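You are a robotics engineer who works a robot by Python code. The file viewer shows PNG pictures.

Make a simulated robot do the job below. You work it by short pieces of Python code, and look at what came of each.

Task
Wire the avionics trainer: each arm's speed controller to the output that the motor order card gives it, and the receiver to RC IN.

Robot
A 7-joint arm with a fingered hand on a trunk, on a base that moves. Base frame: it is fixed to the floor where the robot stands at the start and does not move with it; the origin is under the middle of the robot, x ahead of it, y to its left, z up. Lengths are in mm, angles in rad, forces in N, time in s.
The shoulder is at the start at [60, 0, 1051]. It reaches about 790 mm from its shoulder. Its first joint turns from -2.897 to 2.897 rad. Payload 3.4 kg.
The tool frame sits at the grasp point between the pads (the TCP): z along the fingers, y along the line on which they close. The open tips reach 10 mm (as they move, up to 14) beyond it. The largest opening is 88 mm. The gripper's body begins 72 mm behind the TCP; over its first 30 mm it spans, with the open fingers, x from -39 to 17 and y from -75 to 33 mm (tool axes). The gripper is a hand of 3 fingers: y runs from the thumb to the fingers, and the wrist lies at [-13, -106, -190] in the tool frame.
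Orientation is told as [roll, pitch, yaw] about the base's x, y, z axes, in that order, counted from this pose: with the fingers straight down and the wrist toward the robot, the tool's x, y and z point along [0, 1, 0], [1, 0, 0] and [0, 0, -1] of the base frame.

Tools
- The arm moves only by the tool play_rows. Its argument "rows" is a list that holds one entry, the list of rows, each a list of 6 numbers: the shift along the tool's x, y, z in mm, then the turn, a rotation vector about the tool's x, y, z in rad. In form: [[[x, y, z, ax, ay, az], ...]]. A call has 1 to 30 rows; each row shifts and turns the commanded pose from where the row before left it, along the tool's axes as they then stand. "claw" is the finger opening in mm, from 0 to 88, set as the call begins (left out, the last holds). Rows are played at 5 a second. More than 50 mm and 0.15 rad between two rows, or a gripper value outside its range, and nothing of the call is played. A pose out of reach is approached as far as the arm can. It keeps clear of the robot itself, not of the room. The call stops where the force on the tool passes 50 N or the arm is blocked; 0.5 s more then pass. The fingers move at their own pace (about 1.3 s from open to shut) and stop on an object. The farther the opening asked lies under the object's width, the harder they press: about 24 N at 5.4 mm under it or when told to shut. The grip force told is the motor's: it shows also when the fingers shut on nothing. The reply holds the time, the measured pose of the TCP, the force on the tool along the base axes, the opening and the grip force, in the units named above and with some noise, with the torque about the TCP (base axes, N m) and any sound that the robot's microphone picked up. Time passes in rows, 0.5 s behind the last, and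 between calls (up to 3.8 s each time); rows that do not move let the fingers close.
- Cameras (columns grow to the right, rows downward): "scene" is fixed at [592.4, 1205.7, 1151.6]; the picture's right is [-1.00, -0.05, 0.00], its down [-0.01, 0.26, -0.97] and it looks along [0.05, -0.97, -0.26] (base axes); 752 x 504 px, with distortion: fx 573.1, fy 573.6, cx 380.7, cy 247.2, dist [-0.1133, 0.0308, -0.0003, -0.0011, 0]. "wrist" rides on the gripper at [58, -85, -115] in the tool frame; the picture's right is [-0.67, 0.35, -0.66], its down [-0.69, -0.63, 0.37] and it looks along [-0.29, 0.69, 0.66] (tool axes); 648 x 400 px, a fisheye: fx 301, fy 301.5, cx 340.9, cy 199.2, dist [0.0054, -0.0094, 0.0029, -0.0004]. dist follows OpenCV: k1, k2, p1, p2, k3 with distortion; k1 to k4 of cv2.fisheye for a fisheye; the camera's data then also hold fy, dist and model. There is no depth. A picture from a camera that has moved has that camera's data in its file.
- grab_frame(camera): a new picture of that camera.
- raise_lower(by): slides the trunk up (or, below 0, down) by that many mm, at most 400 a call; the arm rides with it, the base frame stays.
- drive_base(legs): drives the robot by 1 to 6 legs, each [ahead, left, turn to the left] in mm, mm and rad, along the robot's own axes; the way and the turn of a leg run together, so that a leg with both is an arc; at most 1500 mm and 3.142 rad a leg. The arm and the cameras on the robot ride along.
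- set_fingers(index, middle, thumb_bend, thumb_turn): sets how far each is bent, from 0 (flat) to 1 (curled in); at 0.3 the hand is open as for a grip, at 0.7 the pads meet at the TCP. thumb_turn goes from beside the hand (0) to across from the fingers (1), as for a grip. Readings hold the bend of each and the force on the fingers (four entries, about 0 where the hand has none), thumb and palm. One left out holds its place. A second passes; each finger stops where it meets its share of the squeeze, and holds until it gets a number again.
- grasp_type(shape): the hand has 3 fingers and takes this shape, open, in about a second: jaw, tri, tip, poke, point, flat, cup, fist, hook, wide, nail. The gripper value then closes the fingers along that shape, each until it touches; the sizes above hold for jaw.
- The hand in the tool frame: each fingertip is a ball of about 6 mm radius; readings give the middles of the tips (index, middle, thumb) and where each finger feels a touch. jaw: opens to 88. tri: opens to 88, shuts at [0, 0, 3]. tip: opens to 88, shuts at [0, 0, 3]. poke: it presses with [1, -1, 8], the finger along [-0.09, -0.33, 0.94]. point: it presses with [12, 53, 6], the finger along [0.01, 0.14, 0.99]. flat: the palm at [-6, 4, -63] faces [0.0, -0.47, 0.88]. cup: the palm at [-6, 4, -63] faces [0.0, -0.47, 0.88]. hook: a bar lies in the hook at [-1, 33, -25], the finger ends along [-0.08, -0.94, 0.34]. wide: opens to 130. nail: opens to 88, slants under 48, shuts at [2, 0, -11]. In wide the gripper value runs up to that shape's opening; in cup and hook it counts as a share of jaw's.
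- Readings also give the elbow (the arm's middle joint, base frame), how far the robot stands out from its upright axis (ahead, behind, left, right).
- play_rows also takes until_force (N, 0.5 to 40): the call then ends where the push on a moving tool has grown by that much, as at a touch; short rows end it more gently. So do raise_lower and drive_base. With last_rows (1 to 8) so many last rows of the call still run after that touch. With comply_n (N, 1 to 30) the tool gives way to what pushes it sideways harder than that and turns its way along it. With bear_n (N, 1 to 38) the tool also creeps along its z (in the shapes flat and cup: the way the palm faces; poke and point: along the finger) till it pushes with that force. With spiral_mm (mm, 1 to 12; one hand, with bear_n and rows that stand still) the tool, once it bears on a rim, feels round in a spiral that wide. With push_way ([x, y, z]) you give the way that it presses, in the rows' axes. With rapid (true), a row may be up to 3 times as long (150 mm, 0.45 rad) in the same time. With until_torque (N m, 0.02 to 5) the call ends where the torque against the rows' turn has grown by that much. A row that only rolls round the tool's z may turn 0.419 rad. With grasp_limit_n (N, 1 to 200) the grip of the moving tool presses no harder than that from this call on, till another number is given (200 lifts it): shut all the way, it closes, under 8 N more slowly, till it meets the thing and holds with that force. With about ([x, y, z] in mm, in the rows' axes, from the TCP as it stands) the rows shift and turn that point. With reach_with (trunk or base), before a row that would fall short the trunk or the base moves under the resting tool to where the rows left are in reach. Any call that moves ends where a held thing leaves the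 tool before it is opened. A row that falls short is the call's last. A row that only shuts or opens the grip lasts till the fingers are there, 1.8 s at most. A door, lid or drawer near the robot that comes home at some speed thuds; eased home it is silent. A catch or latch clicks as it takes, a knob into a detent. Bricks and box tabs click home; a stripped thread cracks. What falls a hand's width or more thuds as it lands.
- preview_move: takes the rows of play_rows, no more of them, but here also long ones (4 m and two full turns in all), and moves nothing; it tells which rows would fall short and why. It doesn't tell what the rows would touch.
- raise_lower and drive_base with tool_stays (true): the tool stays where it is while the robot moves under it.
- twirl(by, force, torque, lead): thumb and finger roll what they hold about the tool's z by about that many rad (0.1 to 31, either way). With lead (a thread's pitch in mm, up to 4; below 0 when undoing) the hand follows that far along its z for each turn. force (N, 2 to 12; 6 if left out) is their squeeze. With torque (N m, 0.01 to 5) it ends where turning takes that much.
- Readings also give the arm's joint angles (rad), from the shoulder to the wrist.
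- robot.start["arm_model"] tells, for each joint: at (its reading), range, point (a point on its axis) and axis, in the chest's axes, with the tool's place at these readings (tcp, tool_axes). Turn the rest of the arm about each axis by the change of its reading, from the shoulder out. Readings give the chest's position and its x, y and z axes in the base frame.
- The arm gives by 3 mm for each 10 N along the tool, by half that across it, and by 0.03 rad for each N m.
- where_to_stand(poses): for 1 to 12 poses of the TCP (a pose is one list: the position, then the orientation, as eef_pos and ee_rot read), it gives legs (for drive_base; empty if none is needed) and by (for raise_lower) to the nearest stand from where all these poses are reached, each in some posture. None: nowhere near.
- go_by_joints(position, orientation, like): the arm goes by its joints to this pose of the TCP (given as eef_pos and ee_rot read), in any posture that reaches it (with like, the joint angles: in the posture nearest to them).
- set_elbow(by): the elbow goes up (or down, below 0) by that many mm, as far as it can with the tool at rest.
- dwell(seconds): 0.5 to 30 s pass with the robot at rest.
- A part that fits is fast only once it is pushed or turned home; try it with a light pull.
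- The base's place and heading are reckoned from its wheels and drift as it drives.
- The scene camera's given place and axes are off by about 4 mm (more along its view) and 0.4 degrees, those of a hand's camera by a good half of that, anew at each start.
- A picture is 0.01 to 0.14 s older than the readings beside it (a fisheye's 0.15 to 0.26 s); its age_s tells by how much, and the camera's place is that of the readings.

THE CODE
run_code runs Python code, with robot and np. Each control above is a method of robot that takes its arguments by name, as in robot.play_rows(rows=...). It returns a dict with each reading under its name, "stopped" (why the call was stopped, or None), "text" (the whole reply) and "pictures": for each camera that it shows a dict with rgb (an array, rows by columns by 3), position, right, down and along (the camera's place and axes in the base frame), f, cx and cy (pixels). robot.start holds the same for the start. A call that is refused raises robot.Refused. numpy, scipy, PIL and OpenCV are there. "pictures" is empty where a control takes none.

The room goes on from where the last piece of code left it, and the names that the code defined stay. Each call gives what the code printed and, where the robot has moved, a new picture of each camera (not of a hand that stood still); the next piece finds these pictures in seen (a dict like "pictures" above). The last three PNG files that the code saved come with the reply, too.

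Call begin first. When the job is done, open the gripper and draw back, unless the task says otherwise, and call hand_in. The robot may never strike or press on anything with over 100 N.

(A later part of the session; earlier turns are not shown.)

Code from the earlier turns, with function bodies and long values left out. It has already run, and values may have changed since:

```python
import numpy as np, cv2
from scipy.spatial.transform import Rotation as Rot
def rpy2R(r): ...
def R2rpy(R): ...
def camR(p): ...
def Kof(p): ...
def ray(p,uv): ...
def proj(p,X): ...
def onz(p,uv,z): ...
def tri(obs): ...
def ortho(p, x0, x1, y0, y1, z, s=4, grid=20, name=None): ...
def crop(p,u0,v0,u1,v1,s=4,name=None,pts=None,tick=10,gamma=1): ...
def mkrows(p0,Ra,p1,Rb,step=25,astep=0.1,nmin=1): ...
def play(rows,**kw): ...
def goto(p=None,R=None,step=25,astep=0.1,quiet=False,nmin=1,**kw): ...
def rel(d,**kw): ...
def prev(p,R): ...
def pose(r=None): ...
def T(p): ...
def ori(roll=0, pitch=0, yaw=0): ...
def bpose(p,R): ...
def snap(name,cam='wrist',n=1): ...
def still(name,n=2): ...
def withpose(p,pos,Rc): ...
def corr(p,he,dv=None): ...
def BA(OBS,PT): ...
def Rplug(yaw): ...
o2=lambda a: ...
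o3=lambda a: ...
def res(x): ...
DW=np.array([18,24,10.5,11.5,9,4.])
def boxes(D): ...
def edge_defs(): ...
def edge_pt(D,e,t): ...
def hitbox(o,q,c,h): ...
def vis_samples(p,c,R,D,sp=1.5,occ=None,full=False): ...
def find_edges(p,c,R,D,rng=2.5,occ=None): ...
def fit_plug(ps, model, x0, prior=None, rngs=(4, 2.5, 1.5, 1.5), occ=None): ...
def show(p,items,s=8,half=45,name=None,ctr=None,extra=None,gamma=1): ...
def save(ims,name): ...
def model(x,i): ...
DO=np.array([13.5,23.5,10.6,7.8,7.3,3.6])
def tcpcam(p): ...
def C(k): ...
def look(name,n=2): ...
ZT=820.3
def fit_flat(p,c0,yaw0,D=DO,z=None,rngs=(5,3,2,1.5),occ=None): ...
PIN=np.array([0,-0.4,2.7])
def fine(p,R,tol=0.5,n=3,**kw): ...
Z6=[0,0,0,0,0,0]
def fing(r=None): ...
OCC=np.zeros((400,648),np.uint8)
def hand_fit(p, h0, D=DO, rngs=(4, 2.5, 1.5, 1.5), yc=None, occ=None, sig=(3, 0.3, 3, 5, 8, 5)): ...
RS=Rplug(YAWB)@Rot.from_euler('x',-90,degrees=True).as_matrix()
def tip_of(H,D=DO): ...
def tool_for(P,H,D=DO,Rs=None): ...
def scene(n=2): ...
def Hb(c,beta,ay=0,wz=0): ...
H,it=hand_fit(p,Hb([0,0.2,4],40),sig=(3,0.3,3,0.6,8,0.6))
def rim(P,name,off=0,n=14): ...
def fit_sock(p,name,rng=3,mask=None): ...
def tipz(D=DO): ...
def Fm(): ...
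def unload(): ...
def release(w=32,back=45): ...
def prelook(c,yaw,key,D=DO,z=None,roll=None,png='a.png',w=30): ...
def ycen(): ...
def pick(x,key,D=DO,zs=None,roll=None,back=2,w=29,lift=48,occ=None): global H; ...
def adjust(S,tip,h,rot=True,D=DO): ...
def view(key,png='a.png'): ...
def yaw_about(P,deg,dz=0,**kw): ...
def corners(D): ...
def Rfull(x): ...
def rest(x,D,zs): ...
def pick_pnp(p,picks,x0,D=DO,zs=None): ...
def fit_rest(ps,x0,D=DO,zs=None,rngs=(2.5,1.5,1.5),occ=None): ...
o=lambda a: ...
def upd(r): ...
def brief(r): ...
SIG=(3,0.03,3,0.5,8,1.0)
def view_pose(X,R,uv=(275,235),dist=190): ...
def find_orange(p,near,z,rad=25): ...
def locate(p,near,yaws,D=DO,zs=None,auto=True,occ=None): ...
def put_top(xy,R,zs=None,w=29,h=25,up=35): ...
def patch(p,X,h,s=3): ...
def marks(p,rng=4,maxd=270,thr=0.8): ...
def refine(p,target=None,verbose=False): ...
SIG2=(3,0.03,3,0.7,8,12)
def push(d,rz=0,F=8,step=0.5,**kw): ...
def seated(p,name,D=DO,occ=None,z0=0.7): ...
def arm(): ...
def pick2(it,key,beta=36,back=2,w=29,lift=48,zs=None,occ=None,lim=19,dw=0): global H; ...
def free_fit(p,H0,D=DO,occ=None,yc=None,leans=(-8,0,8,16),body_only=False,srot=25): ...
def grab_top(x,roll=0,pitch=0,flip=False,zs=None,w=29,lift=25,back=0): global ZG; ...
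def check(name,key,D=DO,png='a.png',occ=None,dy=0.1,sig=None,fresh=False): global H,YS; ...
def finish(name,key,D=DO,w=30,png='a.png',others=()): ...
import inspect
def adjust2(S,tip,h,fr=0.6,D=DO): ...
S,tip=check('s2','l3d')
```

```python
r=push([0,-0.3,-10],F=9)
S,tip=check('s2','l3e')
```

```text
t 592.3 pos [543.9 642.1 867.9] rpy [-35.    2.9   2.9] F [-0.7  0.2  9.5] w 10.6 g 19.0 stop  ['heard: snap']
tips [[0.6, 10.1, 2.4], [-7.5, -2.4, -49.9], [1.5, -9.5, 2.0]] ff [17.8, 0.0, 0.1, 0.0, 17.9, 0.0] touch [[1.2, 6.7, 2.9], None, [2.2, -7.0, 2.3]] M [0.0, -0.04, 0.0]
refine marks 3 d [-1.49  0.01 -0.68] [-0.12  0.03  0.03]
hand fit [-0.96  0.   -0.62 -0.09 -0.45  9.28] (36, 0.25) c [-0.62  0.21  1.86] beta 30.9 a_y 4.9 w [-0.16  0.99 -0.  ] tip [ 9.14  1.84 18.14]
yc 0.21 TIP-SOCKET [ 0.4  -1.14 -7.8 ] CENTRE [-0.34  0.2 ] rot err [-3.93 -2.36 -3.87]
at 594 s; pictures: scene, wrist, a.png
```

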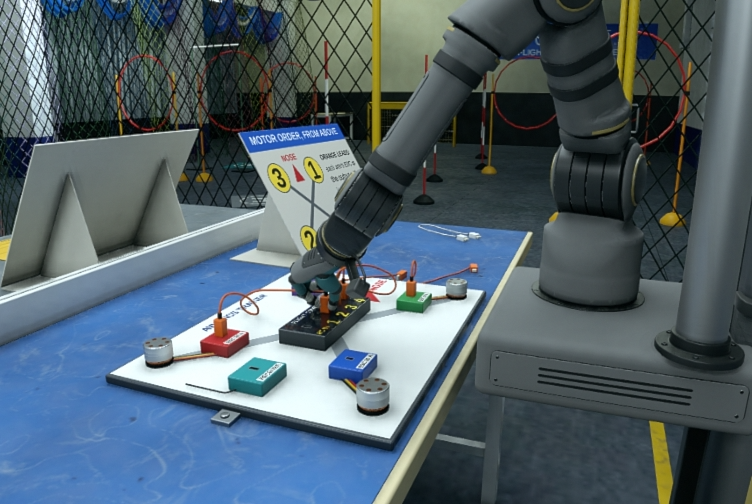

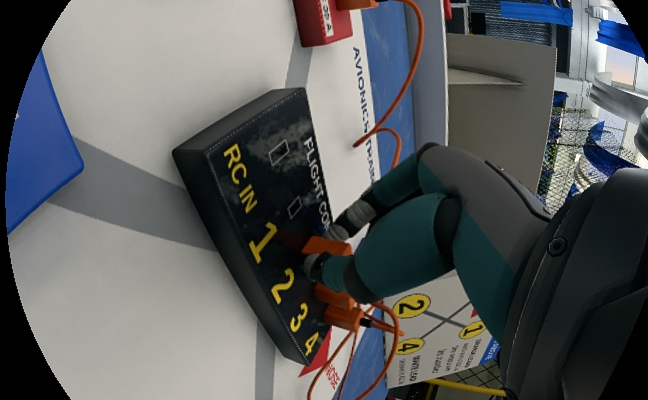

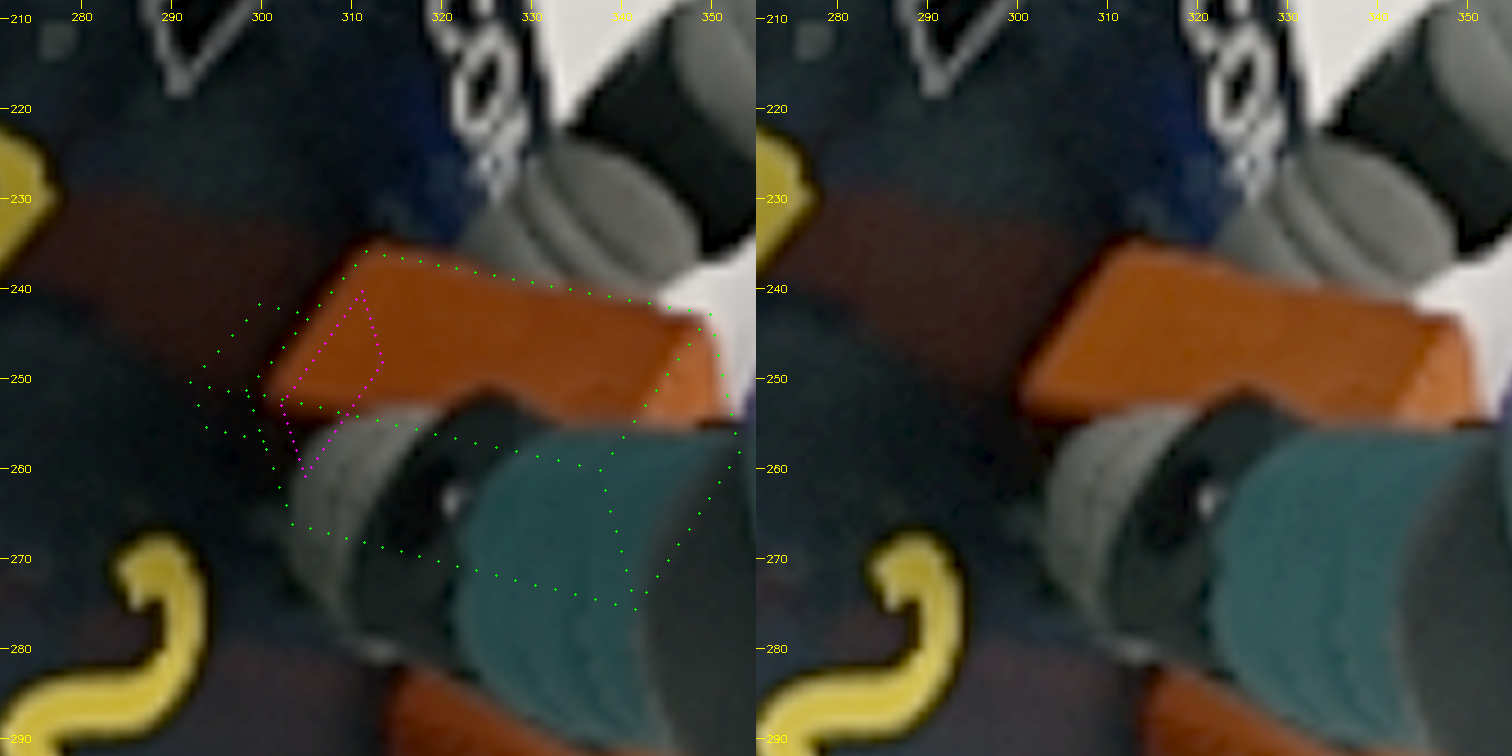

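```python
finish('s2','l3f')
print(pose()); arm()
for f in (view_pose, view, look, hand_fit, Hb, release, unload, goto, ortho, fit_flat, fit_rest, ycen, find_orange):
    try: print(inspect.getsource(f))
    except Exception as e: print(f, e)
print(DO,DW,PIN,RS,SIG,SIG2)
```

```text
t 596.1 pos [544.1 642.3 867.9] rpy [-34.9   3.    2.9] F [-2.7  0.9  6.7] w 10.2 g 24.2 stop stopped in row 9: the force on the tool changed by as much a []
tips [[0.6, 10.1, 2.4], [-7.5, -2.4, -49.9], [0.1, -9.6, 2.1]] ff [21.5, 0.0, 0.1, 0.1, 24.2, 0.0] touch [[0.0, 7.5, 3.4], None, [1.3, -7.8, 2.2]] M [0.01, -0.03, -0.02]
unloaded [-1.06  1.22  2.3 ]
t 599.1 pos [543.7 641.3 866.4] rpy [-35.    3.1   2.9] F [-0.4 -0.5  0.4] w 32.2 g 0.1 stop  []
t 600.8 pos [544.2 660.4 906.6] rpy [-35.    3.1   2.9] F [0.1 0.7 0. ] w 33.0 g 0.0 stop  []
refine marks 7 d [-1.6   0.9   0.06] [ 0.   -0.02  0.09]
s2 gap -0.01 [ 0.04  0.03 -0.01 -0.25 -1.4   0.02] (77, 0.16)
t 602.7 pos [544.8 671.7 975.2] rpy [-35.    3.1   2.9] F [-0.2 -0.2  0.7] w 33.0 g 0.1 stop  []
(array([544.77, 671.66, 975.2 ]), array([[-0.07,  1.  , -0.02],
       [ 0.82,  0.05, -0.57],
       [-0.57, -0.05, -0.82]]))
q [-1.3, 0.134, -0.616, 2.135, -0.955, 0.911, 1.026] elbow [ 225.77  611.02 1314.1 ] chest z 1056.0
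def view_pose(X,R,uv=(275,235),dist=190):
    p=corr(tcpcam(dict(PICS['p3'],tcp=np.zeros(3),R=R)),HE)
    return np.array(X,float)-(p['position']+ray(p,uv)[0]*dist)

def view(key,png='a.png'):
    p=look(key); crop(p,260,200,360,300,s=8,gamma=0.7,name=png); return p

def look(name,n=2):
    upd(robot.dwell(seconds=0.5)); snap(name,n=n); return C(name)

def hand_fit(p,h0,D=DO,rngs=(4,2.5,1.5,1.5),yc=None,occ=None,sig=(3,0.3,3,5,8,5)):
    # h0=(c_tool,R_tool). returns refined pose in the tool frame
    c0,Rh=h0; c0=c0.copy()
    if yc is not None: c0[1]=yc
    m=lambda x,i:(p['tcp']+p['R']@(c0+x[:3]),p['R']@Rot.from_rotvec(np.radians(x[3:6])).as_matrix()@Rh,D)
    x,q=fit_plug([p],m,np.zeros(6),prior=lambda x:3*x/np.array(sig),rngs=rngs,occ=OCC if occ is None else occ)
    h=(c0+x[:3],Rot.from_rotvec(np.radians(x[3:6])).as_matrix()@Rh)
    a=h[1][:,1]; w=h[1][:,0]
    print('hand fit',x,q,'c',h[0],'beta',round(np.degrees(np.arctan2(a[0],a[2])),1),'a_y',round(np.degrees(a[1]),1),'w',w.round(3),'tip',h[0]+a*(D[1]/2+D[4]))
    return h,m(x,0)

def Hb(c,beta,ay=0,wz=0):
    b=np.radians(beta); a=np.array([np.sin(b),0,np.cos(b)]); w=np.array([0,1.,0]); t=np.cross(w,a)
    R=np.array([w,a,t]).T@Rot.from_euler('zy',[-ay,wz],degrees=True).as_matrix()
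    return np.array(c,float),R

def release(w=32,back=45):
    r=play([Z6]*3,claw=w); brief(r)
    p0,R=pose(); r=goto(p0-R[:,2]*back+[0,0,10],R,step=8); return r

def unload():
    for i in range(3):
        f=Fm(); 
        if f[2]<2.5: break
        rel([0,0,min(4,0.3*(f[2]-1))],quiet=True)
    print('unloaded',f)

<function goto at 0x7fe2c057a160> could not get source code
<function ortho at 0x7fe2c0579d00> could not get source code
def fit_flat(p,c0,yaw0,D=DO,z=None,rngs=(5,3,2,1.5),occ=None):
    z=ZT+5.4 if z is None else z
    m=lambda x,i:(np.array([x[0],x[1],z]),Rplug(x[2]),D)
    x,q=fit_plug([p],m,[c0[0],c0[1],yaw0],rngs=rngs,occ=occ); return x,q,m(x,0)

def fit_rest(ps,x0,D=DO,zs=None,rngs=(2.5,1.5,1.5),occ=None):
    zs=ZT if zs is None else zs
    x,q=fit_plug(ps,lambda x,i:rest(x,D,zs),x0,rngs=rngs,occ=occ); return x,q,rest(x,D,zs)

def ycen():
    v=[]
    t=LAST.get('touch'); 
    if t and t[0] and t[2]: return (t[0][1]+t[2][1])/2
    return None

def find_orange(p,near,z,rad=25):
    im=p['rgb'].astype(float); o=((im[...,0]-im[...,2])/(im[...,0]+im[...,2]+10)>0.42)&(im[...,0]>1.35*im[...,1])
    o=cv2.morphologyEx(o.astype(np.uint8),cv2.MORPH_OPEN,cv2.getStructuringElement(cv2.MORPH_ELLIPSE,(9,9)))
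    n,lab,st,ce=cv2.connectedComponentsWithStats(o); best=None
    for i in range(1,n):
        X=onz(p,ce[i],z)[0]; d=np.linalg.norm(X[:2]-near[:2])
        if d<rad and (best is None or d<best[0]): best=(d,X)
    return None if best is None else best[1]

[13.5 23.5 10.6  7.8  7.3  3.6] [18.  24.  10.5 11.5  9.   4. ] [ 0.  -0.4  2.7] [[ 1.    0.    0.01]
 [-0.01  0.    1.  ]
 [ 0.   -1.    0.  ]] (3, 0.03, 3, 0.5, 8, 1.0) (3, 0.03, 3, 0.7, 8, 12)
at 603 s; pictures: scene, wrist, a.png
```

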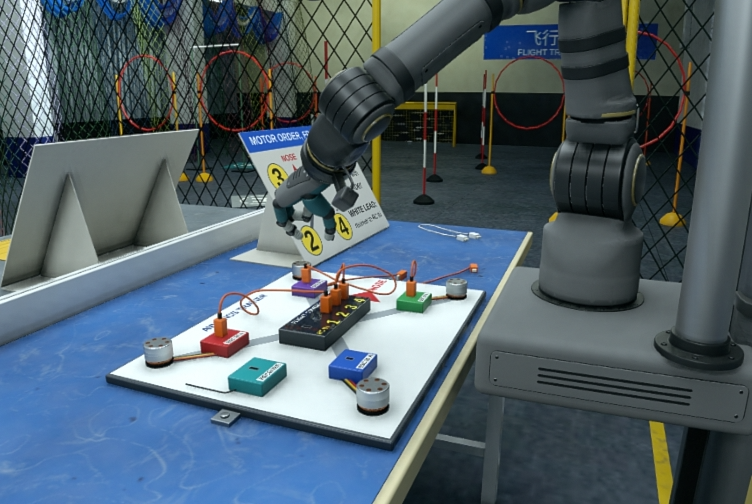

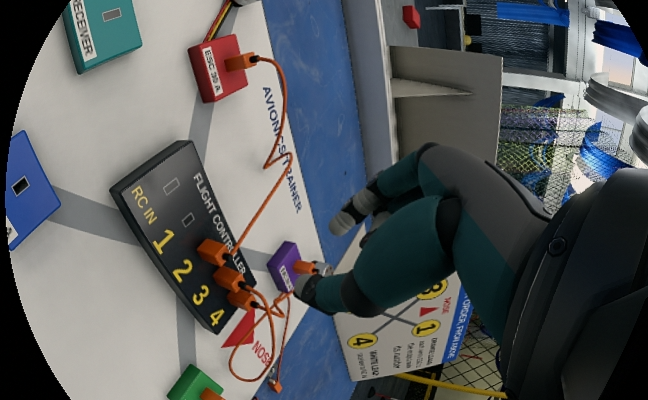

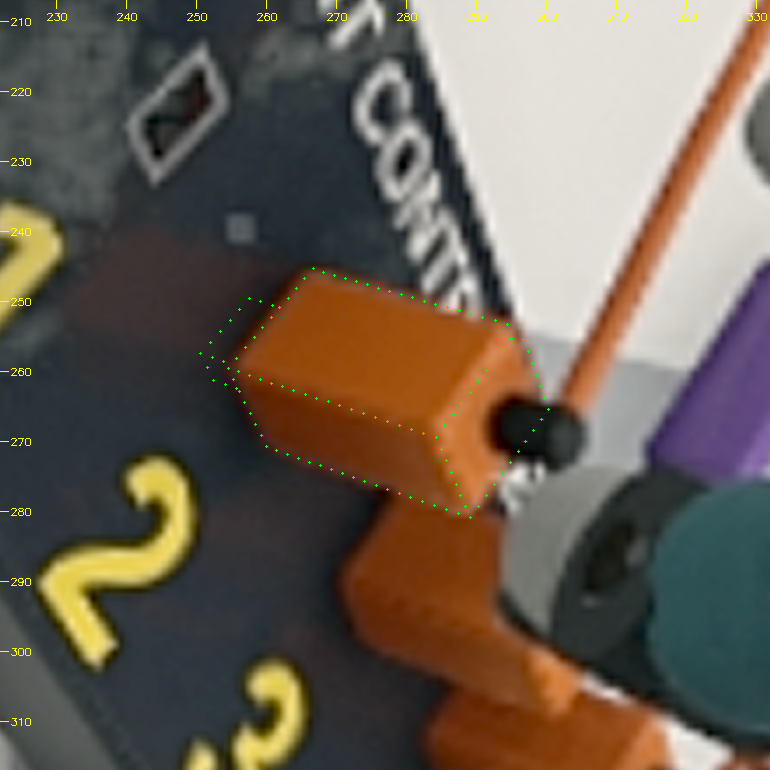

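```python
X=np.array([403,257,ZT+5.4]); Rg=ori(53,0,0)
pv=view_pose(X,Rg,uv=(305,245),dist=195); print(pv)
print(prev(pv+[0,0,80],Rg)); 
sc=scene(); crop(sc,380,210,520,310,s=8,name='b.png')
```

```text
[383.42 228.97 847.95]
would fall short: row 2, 3, 4 (row 2: joint 4 at its end (1 is at the shoulder); short by 29.0 mm and 0.105 rad; another posture of the arm reaches the last pose; with reach_with the robot looks for a place from which the rows are in reach)
fingertips at the last pose, as now bent (base frame): [[456.0, 96.0, 927.0], [422.0, 66.0, 948.0], [415.0, 108.0, 928.0]]
at 603 s; pictures: scene, wrist, b.png
```

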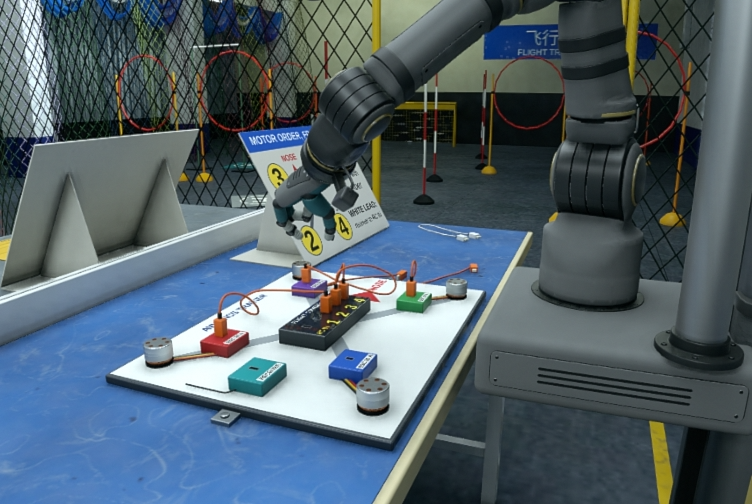

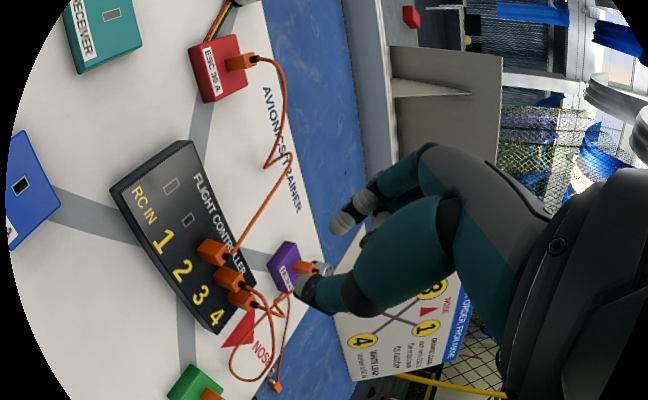

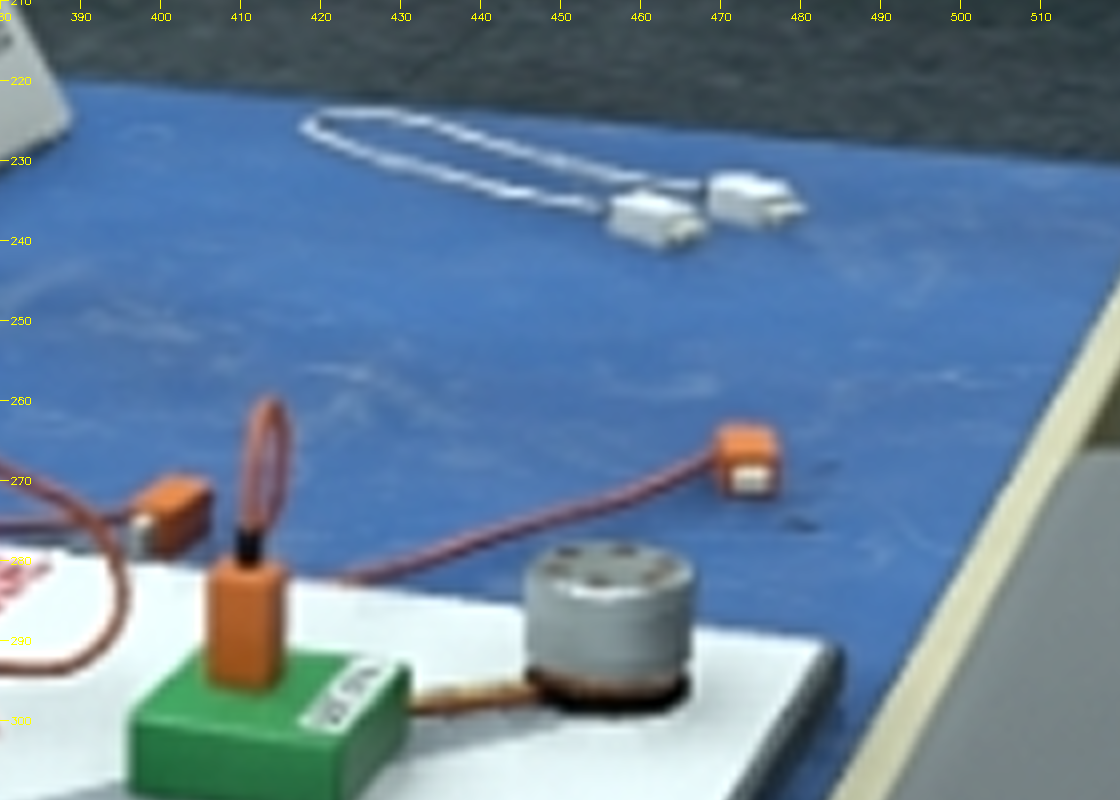

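```python
def prevpath(wps):
    p0,R0=pose(); rows=[]
    for p,R in wps:
        rows+=mkrows(p0,R0,np.array(p,float),R,120,0.4,1); p0,R0=np.array(p,float),R
    r=robot.preview_move(rows=[[list(map(float,x)) for x in rows]])
    print(len(rows), r['text'] if isinstance(r,dict) else r)
wps=[([560,480,990],ori(0,0,0)),([520,290,960],ori(40,0,0)),(pv+[0,0,60],Rg),(pv,Rg)]
prevpath(wps)
```

```text
7 every row is in reach
fingertips at the last pose, as now bent (base frame): [[456.0, 96.0, 847.0], [421.0, 66.0, 868.0], [415.0, 108.0, 848.0]]
at 603 s; pictures: scene, wrist
```

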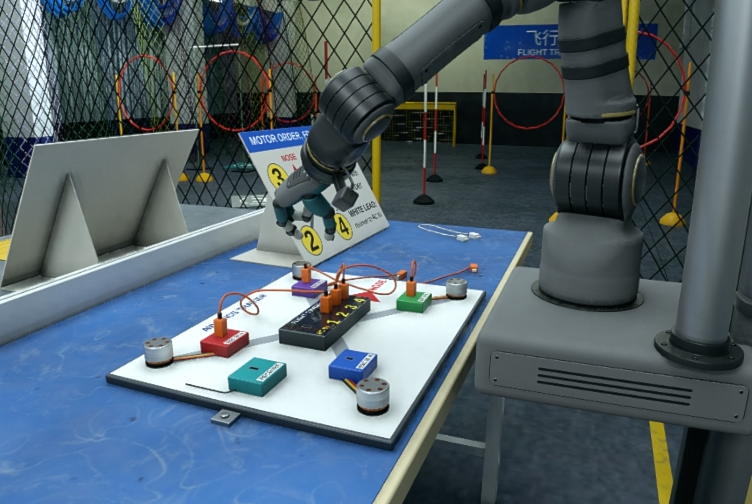

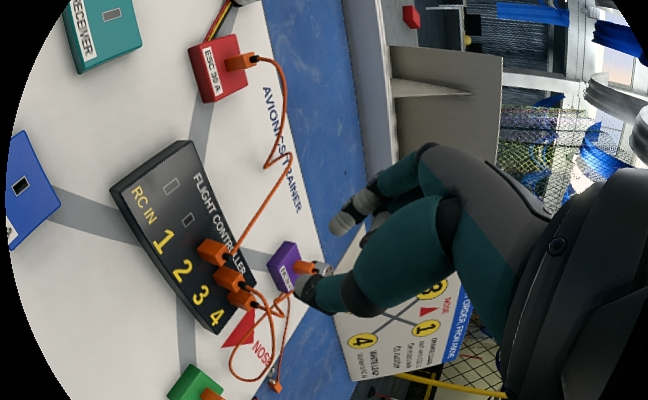

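```python
for p_,R_ in wps[:3]:
    r=goto(np.array(p_,float),R_,step=25,until_force=None) if False else goto(np.array(p_,float),R_,step=25)
    arm()
    if r['stopped']: break
r=goto(pv,Rg,step=12,until_force=4); arm()
p=look('l1v'); x,it=locate(p,X,[-10,0,10]); show(p,[it],name='a.png')
```

```text
t 604.8 pos [559.4 480.  990.1] rpy [0.1 0.2 0.4] F [-0.9  1.1 -0.1] w 33.0 g 0.1 stop  []
q [-1.145, -0.607, -1.23, 2.281, -0.887, 0.553, 0.415] elbow [ 162.69  413.8  1280.7 ] chest z 1055.7
t 607.7 pos [520.6 291.4 962.5] rpy [39.8 -0.2  0.1] F [ 0.6  0.2 -0.1] w 33.0 g 0.1 stop  []
q [-1.244, -1.295, -1.686, 1.56, -0.405, 1.124, -0.403] elbow [ 143.52  304.45 1125.1 ] chest z 1055.4
t 609.7 pos [382.5 227.3 906.4] rpy [53.2  0.2 -0.4] F [ 0.2  0.4 -0.8] w 33.0 g 0.0 stop  []
q [-1.126, -1.311, -2.044, 1.319, -0.103, 1.47, -0.787] elbow [ 104.63  308.49 1113.3 ] chest z 1058.4
t 612.6 pos [383.  231.3 846.9] rpy [53.  -0.1 -0.1] F [ 0.2 -0.3  0.7] w 33.0 g 0.0 stop  []
q [-1.185, -1.393, -2.155, 1.267, -0.106, 1.421, -0.897] elbow [ 117.16  303.78 1085.  ] chest z 1057.9
located [403.12 259.69  15.19] (95, 0.18)
at 613 s; pictures: scene, wrist, a.png
```

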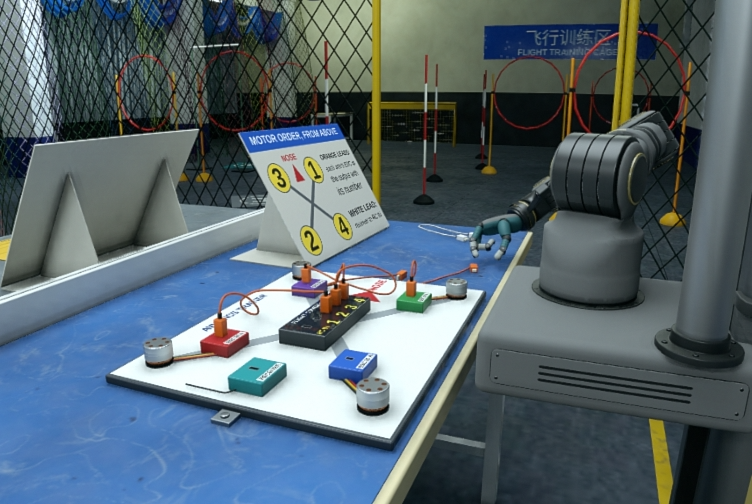

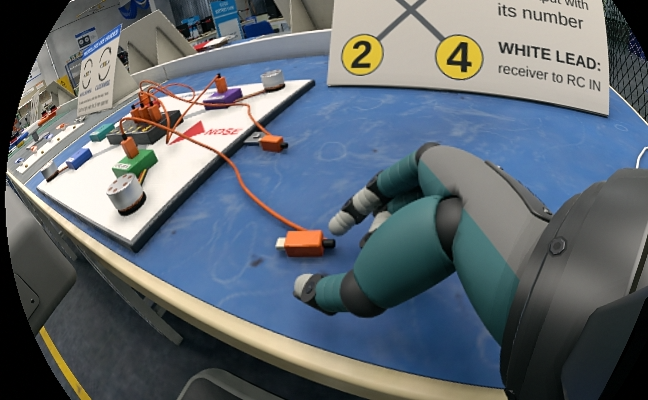

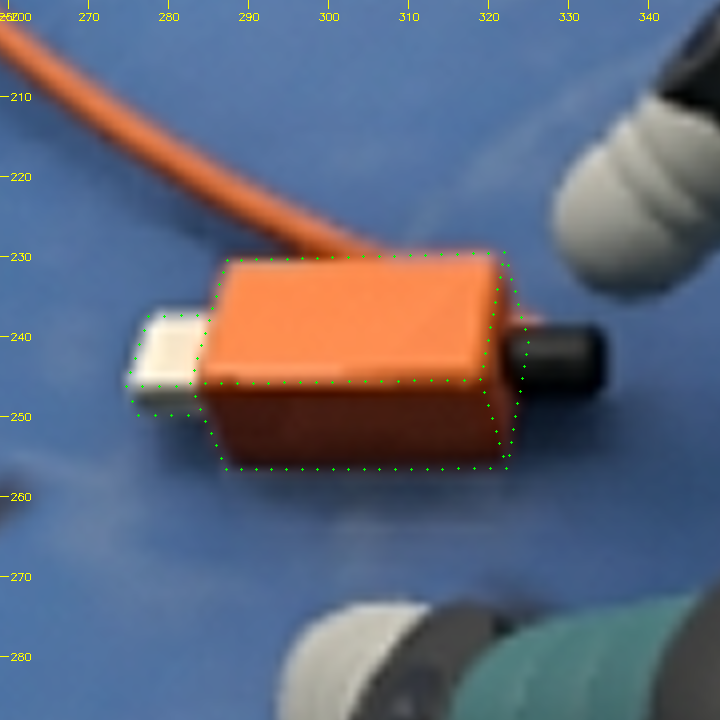

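```python
ortho(p,370,470,220,340,ZT+2,8,10,'a.png')
sc=scene(); ortho(sc,370,470,220,340,ZT+2,8,10,'b.png')
crop(p,200,130,400,300,s=5,name='c.png')
```

```text
at 613 s; pictures: a.png, b.png, c.png
```

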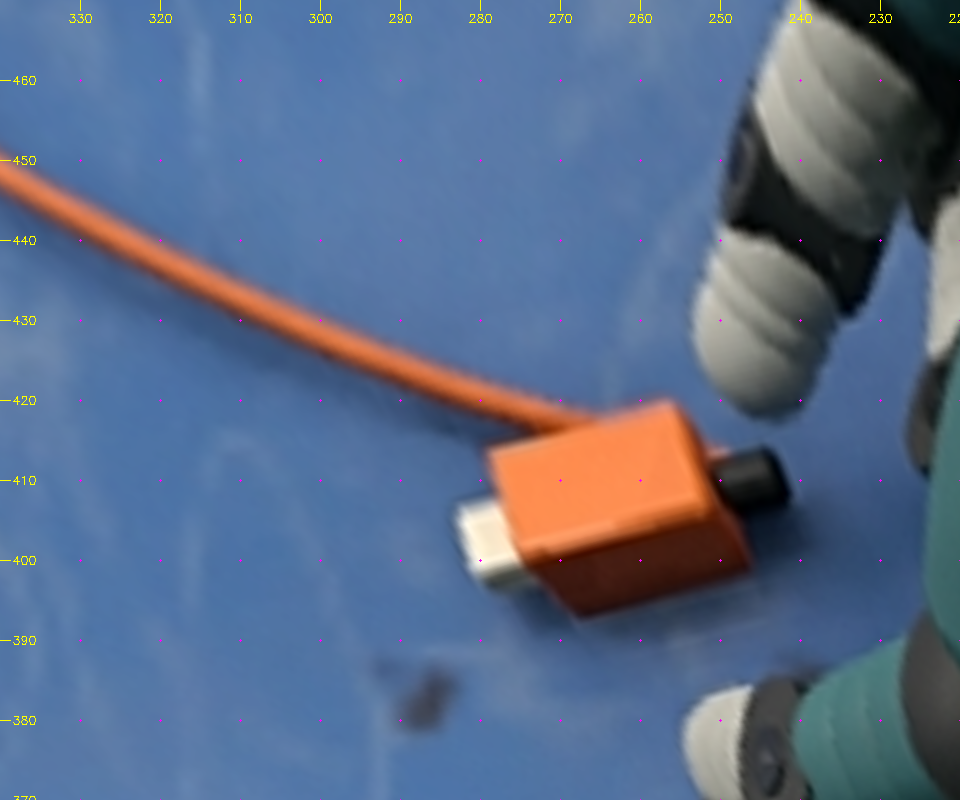

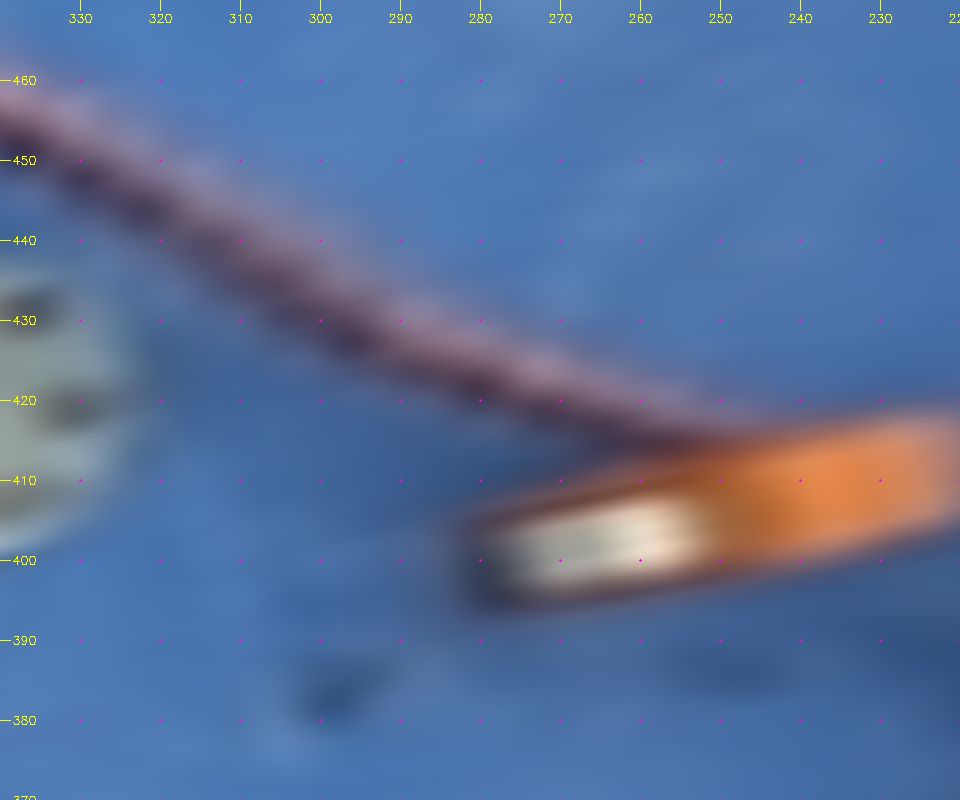

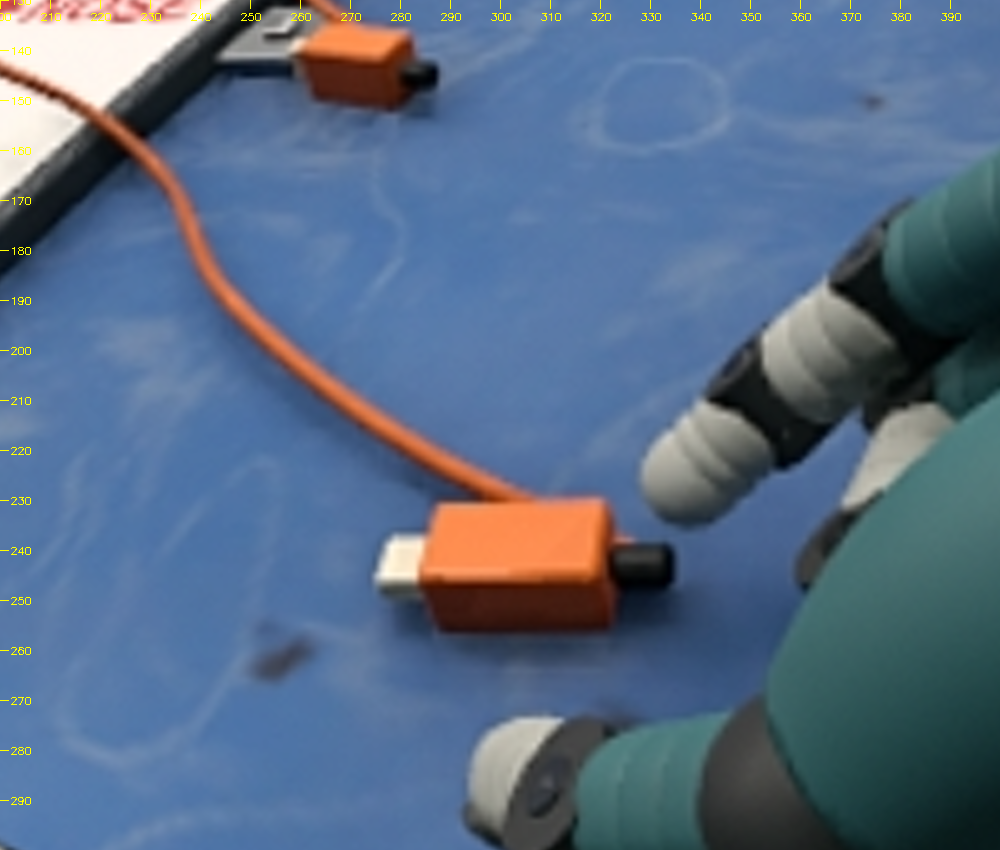

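```python
c,Rp,D=it
Rg=Rp@Hb([0,0,0],37)[1].T
pg=c+Rp@[0,-2,0]-Rg@PIN; pg[2]=max(pg[2],ZT+8.3)
a=Rp[:,1]; print(pg,a,np.degrees(R2rpy(Rg)))
prevpath([(pg+[0,0,28],Rg),(pg+a*36+[0,0,28],Rg),(pg+a*36,Rg),(pg,Rg)])
r=goto(pg+[0,0,28],Rg,step=10,claw=23,grasp_limit_n=19,until_force=4)
r=fine(pg+a*36+[0,0,12],Rg,step=8,n=1,tol=0.7,until_force=3); arm(); fing()
p=look('l1w'); x,it2=locate(p,c,[15]); 
crop(p,240,170,400,300,s=6,name='a.png')
```

```text
[404.6  255.78 828.6 ] [-0.26  0.97  0.  ] [53.   -0.   15.19]
4 every row is in reach
fingertips at the last pose, as now bent (base frame): [[484.0, 120.0, 828.0], [459.0, 83.0, 848.0], [441.0, 121.0, 828.0]]
t 615.1 pos [404.8 254.8 857.2] rpy [52.9  0.1 15.3] F [-0.3  0.4  0.5] w 22.8 g 0.1 stop  []
t 618.0 pos [394.7 290.7 839.2] rpy [52.9  0.1 15.1] F [-0.3  0.5  0.1] w 22.8 g 0.1 stop  []
q [-1.26, -1.363, -2.164, 1.408, -0.166, 1.442, -0.962] elbow [ 137.04  302.06 1089.3 ] chest z 1055.8
tips [[0.1, 17.0, 2.9], [-7.3, -3.2, -39.6], [0.1, -19.0, 3.1]] ff [0.1, 0.0, 0.0, 0.0, 0.1, 0.1] touch None M [0.0, 0.03, -0.01]
located [402.27 258.96  17.81] (18, 0.17)
at 619 s; pictures: scene, wrist, a.png
```

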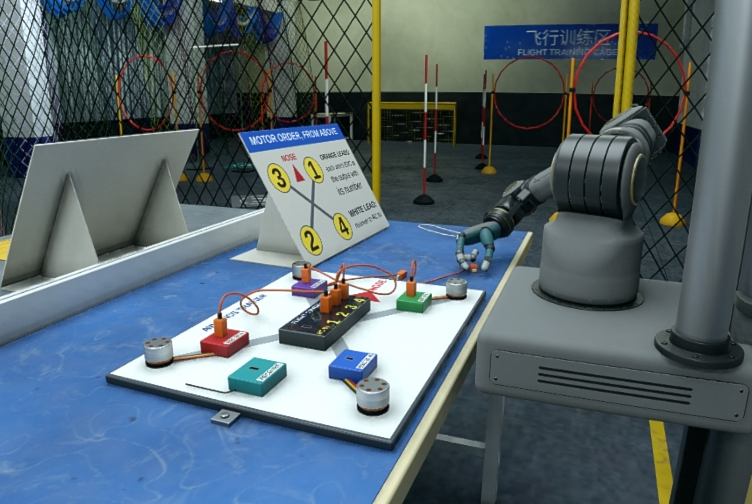

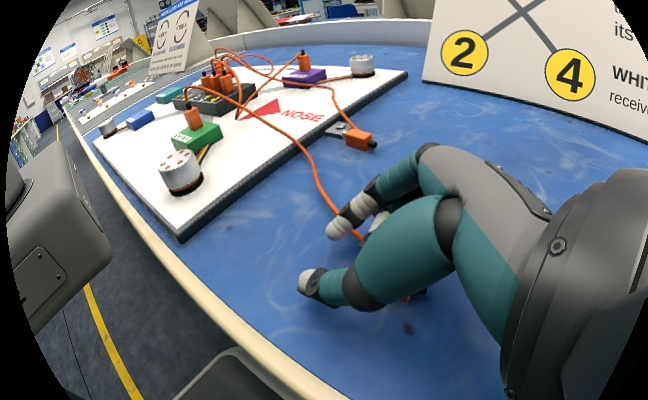

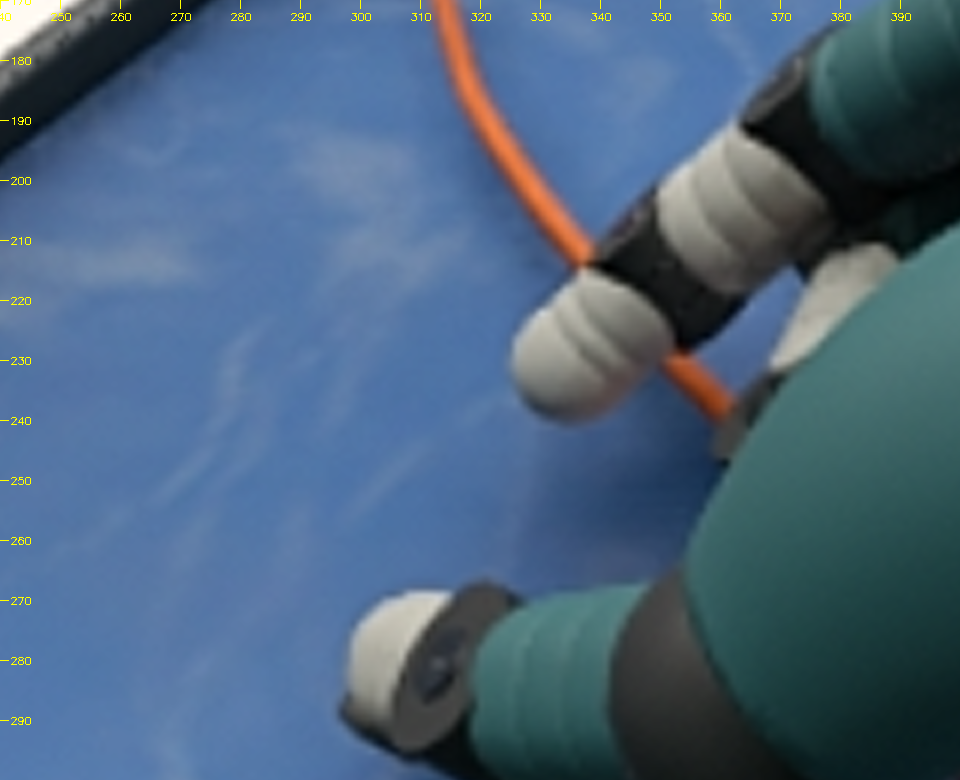

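```python
r=goto(pg+a*36-[0,0,2],Rg,step=0.8,until_force=1.8,quiet=True); brief(r); fing()
f=Fm(); print(f)
rel([0,0,0.3*max(f[2],0)+0.4],quiet=True)
z0=pose()[0][2]; print(z0)
r=goto(np.r_[(pg+a*16)[:2],z0],Rg,step=2,until_force=3); fing()
p=look('l1x'); c1=crop(p,260,190,400,300,s=6)
r=fine(np.r_[pg[:2],z0],Rg,step=2,n=1,tol=0.7,until_force=3); fing()
p=look('l1y'); c2=crop(p,260,190,400,300,s=6)
save([c1,c2],'a.png')
x2,it2=locate(p,c,[15],auto=False,occ=OCC)
```

```text
t 622.5 pos [396.1 289.  830.1] rpy [53.2 -0.2 15.2] F [-0.4  0.9  1.3] w 25.6 g 0.0 stop stopped in row 16: the force on the tool changed by as much  []
t 622.5 pos [396.1 289.  830.1] rpy [53.2 -0.2 15.2] F [-0.4  0.9  1.3] w 25.6 g 0.0 stop stopped in row 16: the force on the tool changed by as much  []
tips [[0.1, 17.0, 2.9], [-7.3, -3.2, -39.6], [-0.1, -18.5, 1.9]] ff [0.1, 1.2, 0.1, 0.0, 0.1, 0.1] touch [None, [-14.6, 5.7, -22.4], None] M [-0.01, 0.0, 0.02]
[-0.32  0.13  1.12]
829.5
t 625.9 pos [399.4 272.5 831. ] rpy [53.2  0.2 15.3] F [ 0.6 -0.  -0.4] w 25.4 g 0.1 stop  []
tips [[0.3, 17.6, 2.8], [-7.6, -2.8, -39.0], [0.4, -16.9, 1.6]] ff [0.0, 0.0, 0.1, 0.0, 0.0, 0.0] touch None M [-0.01, 0.03, -0.01]
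t 629.8 pos [405.5 254.6 829.5] rpy [52.9  0.  15. ] F [-0.  -0.9  2.7] w 23.6 g 0.1 stop  []
tips [[0.3, 17.6, 2.8], [-7.6, -2.8, -39.0], [-0.3, -18.1, 2.9]] ff [0.1, 0.0, 0.0, 0.0, 0.1, 0.0] touch None M [0.04, -0.07, 0.01]
located [402.27 255.9    8.03] (15, 0.08)
at 630 s; pictures: scene, wrist, a.png
```

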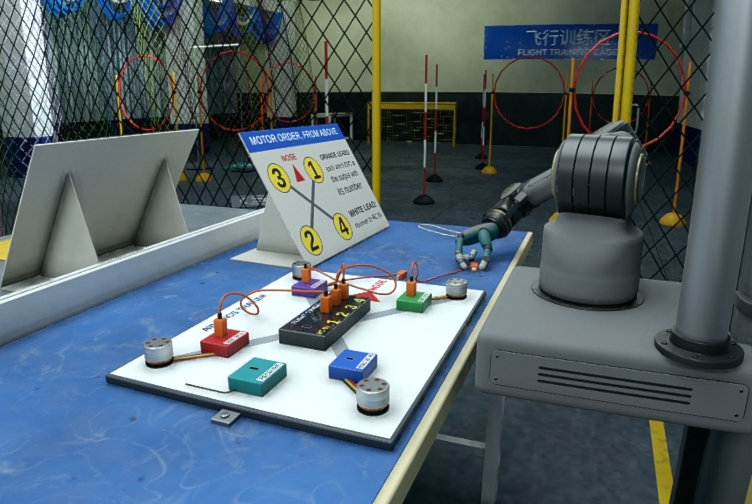

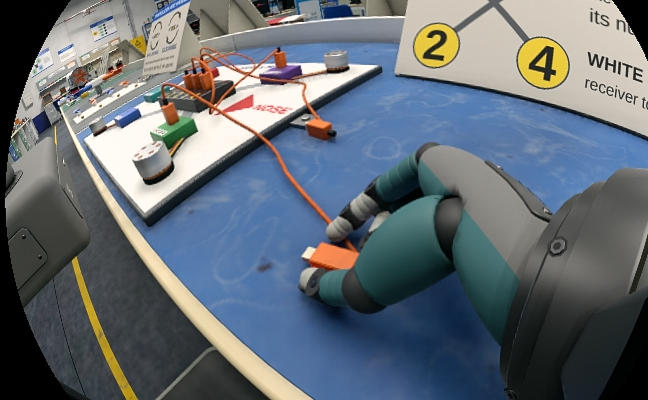

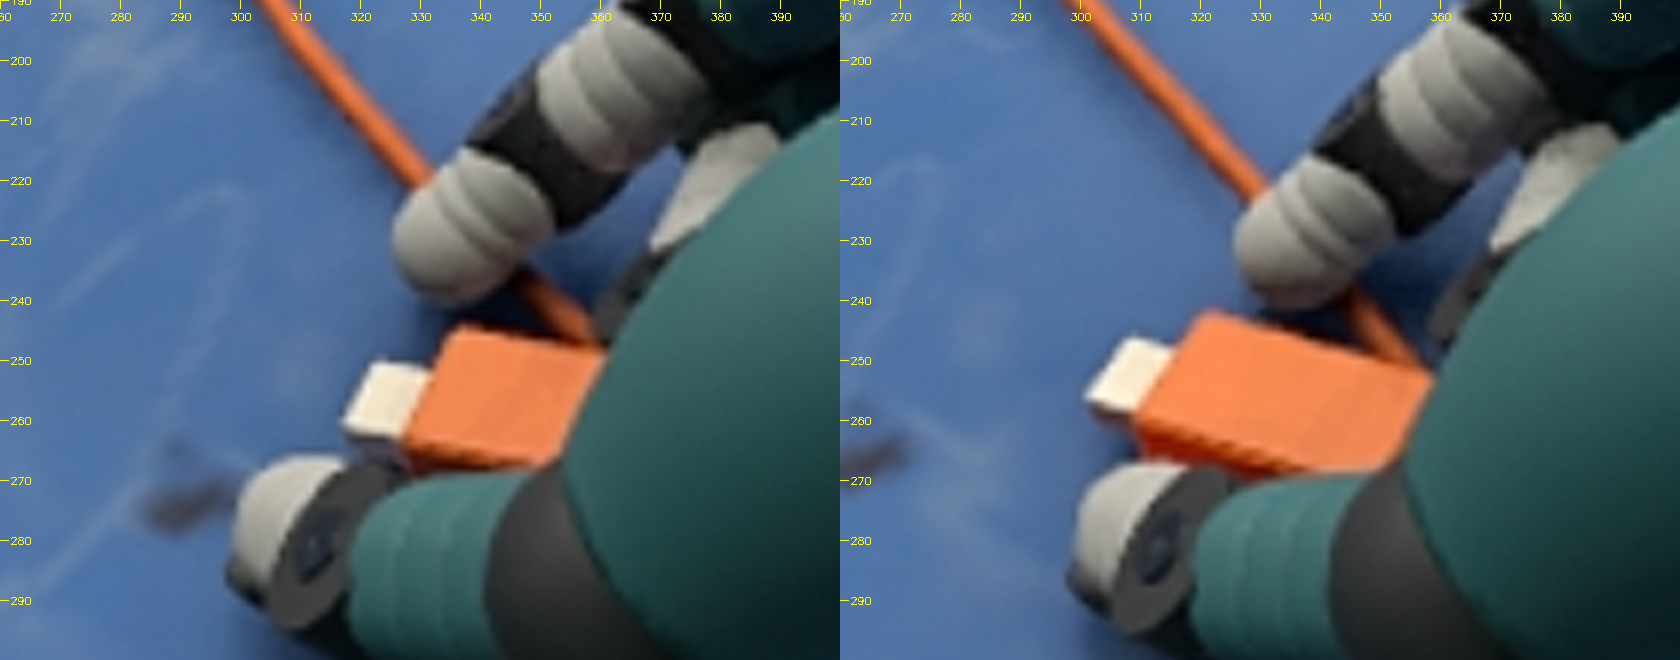

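```python
print(Fm())
best=[]
for dv in (-8,-5,-2):
  for yw in (10,15,20):
    x2,q2,it2=fit_flat(p,c[:2]+a[:2]*dv,yw,rngs=(4,3,2,1.5),occ=OCC); best.append((q2[0]/(1+3*q2[1]),x2,q2,it2))
best.sort(key=lambda t:-t[0])
for b in best[:4]: print(b[1],b[2])
it2=best[0][3]; show(p,[it2],name='a.png')
p0,R=pose(); print('in tool',R.T@(it2[0]-p0))
```

```text
[0.71 0.03 2.58]
[403.09 250.05   7.99] (29, 0.05)
[403.09 250.05   7.99] (29, 0.05)
[403.09 250.05   7.99] (29, 0.05)
[402.4  254.84   8.26] (24, 0.12)
in tool [-5.93 -2.03 -1.72]
at 631 s; pictures: scene, wrist, a.png
```

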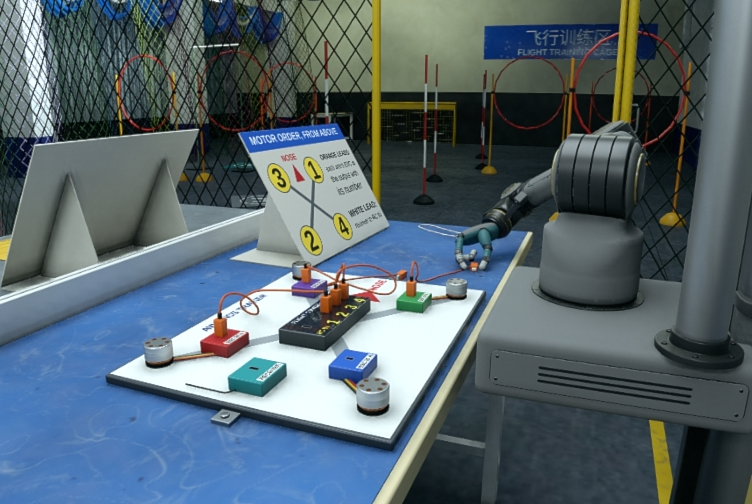

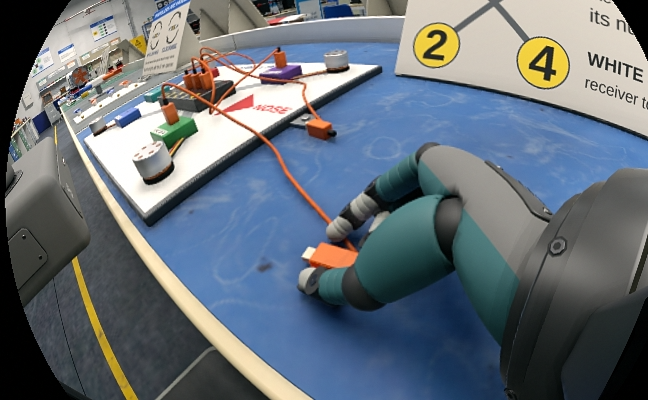

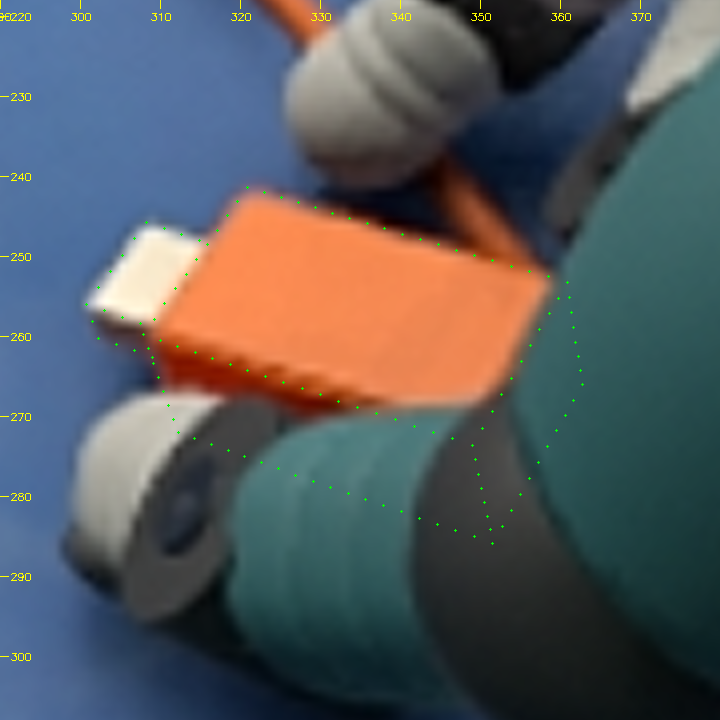

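```python
rel([-1.5,0,1.0],quiet=True); print(Fm())
r=play([Z6]*5,claw=0,grasp_limit_n=12); brief(r); fing()
p0,R=pose(); zg=p0[2]
r=rel([0,0,10],step=5); fing()
p=look('l1z'); c1=crop(p,240,170,400,300,s=5)
R1=ori(53,0,10)
r=goto(np.array([382,312,zg+10]),R1,step=6,until_force=4); fing()
p=look('l1z2'); c2=crop(p,240,170,400,300,s=5); save([c1,c2],'a.png')
```

```text
[0.33 0.12 0.53]
t 633.5 pos [402.6 257.2 829.8] rpy [52.9  0.1 14.9] F [-0.5  0.9  1. ] w 2.4 g 4.9 stop  []
tips [[0.7, 11.2, 5.0], [-7.1, -2.7, -46.3], [0.2, -11.0, 2.9]] ff [7.4, 0.0, 0.0, 0.0, 8.2, 0.0] touch [[1.2, 8.6, 4.6], None, [0.0, -7.6, 4.7]] M [0.03, 0.02, 0.0]
t 634.5 pos [401.7 255.3 840.5] rpy [52.9  0.1 14.9] F [ 0.6 -0.5  1. ] w 2.2 g 5.1 stop  []
tips [[0.7, 11.2, 5.0], [-6.5, -2.7, -48.3], [0.2, -11.0, 2.9]] ff [7.3, 0.1, 0.1, 0.0, 7.2, 0.0] touch [[1.0, 8.2, 5.1], None, [-0.3, -6.7, 3.3]] M [0.01, 0.02, 0.01]
t 638.2 pos [382.3 313.4 839.3] rpy [53.3 -0.2 10.2] F [-0.3  0.4 -0.2] w 2.2 g 4.9 stop  []
tips [[0.7, 11.2, 5.0], [-6.5, -2.7, -48.3], [0.2, -11.0, 2.9]] ff [7.2, 0.0, 0.0, 0.0, 7.3, 0.0] touch [[1.6, 7.3, 4.6], None, [0.8, -5.8, 2.3]] M [0.04, 0.01, -0.02]
at 639 s; pictures: scene, wrist, a.png
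```

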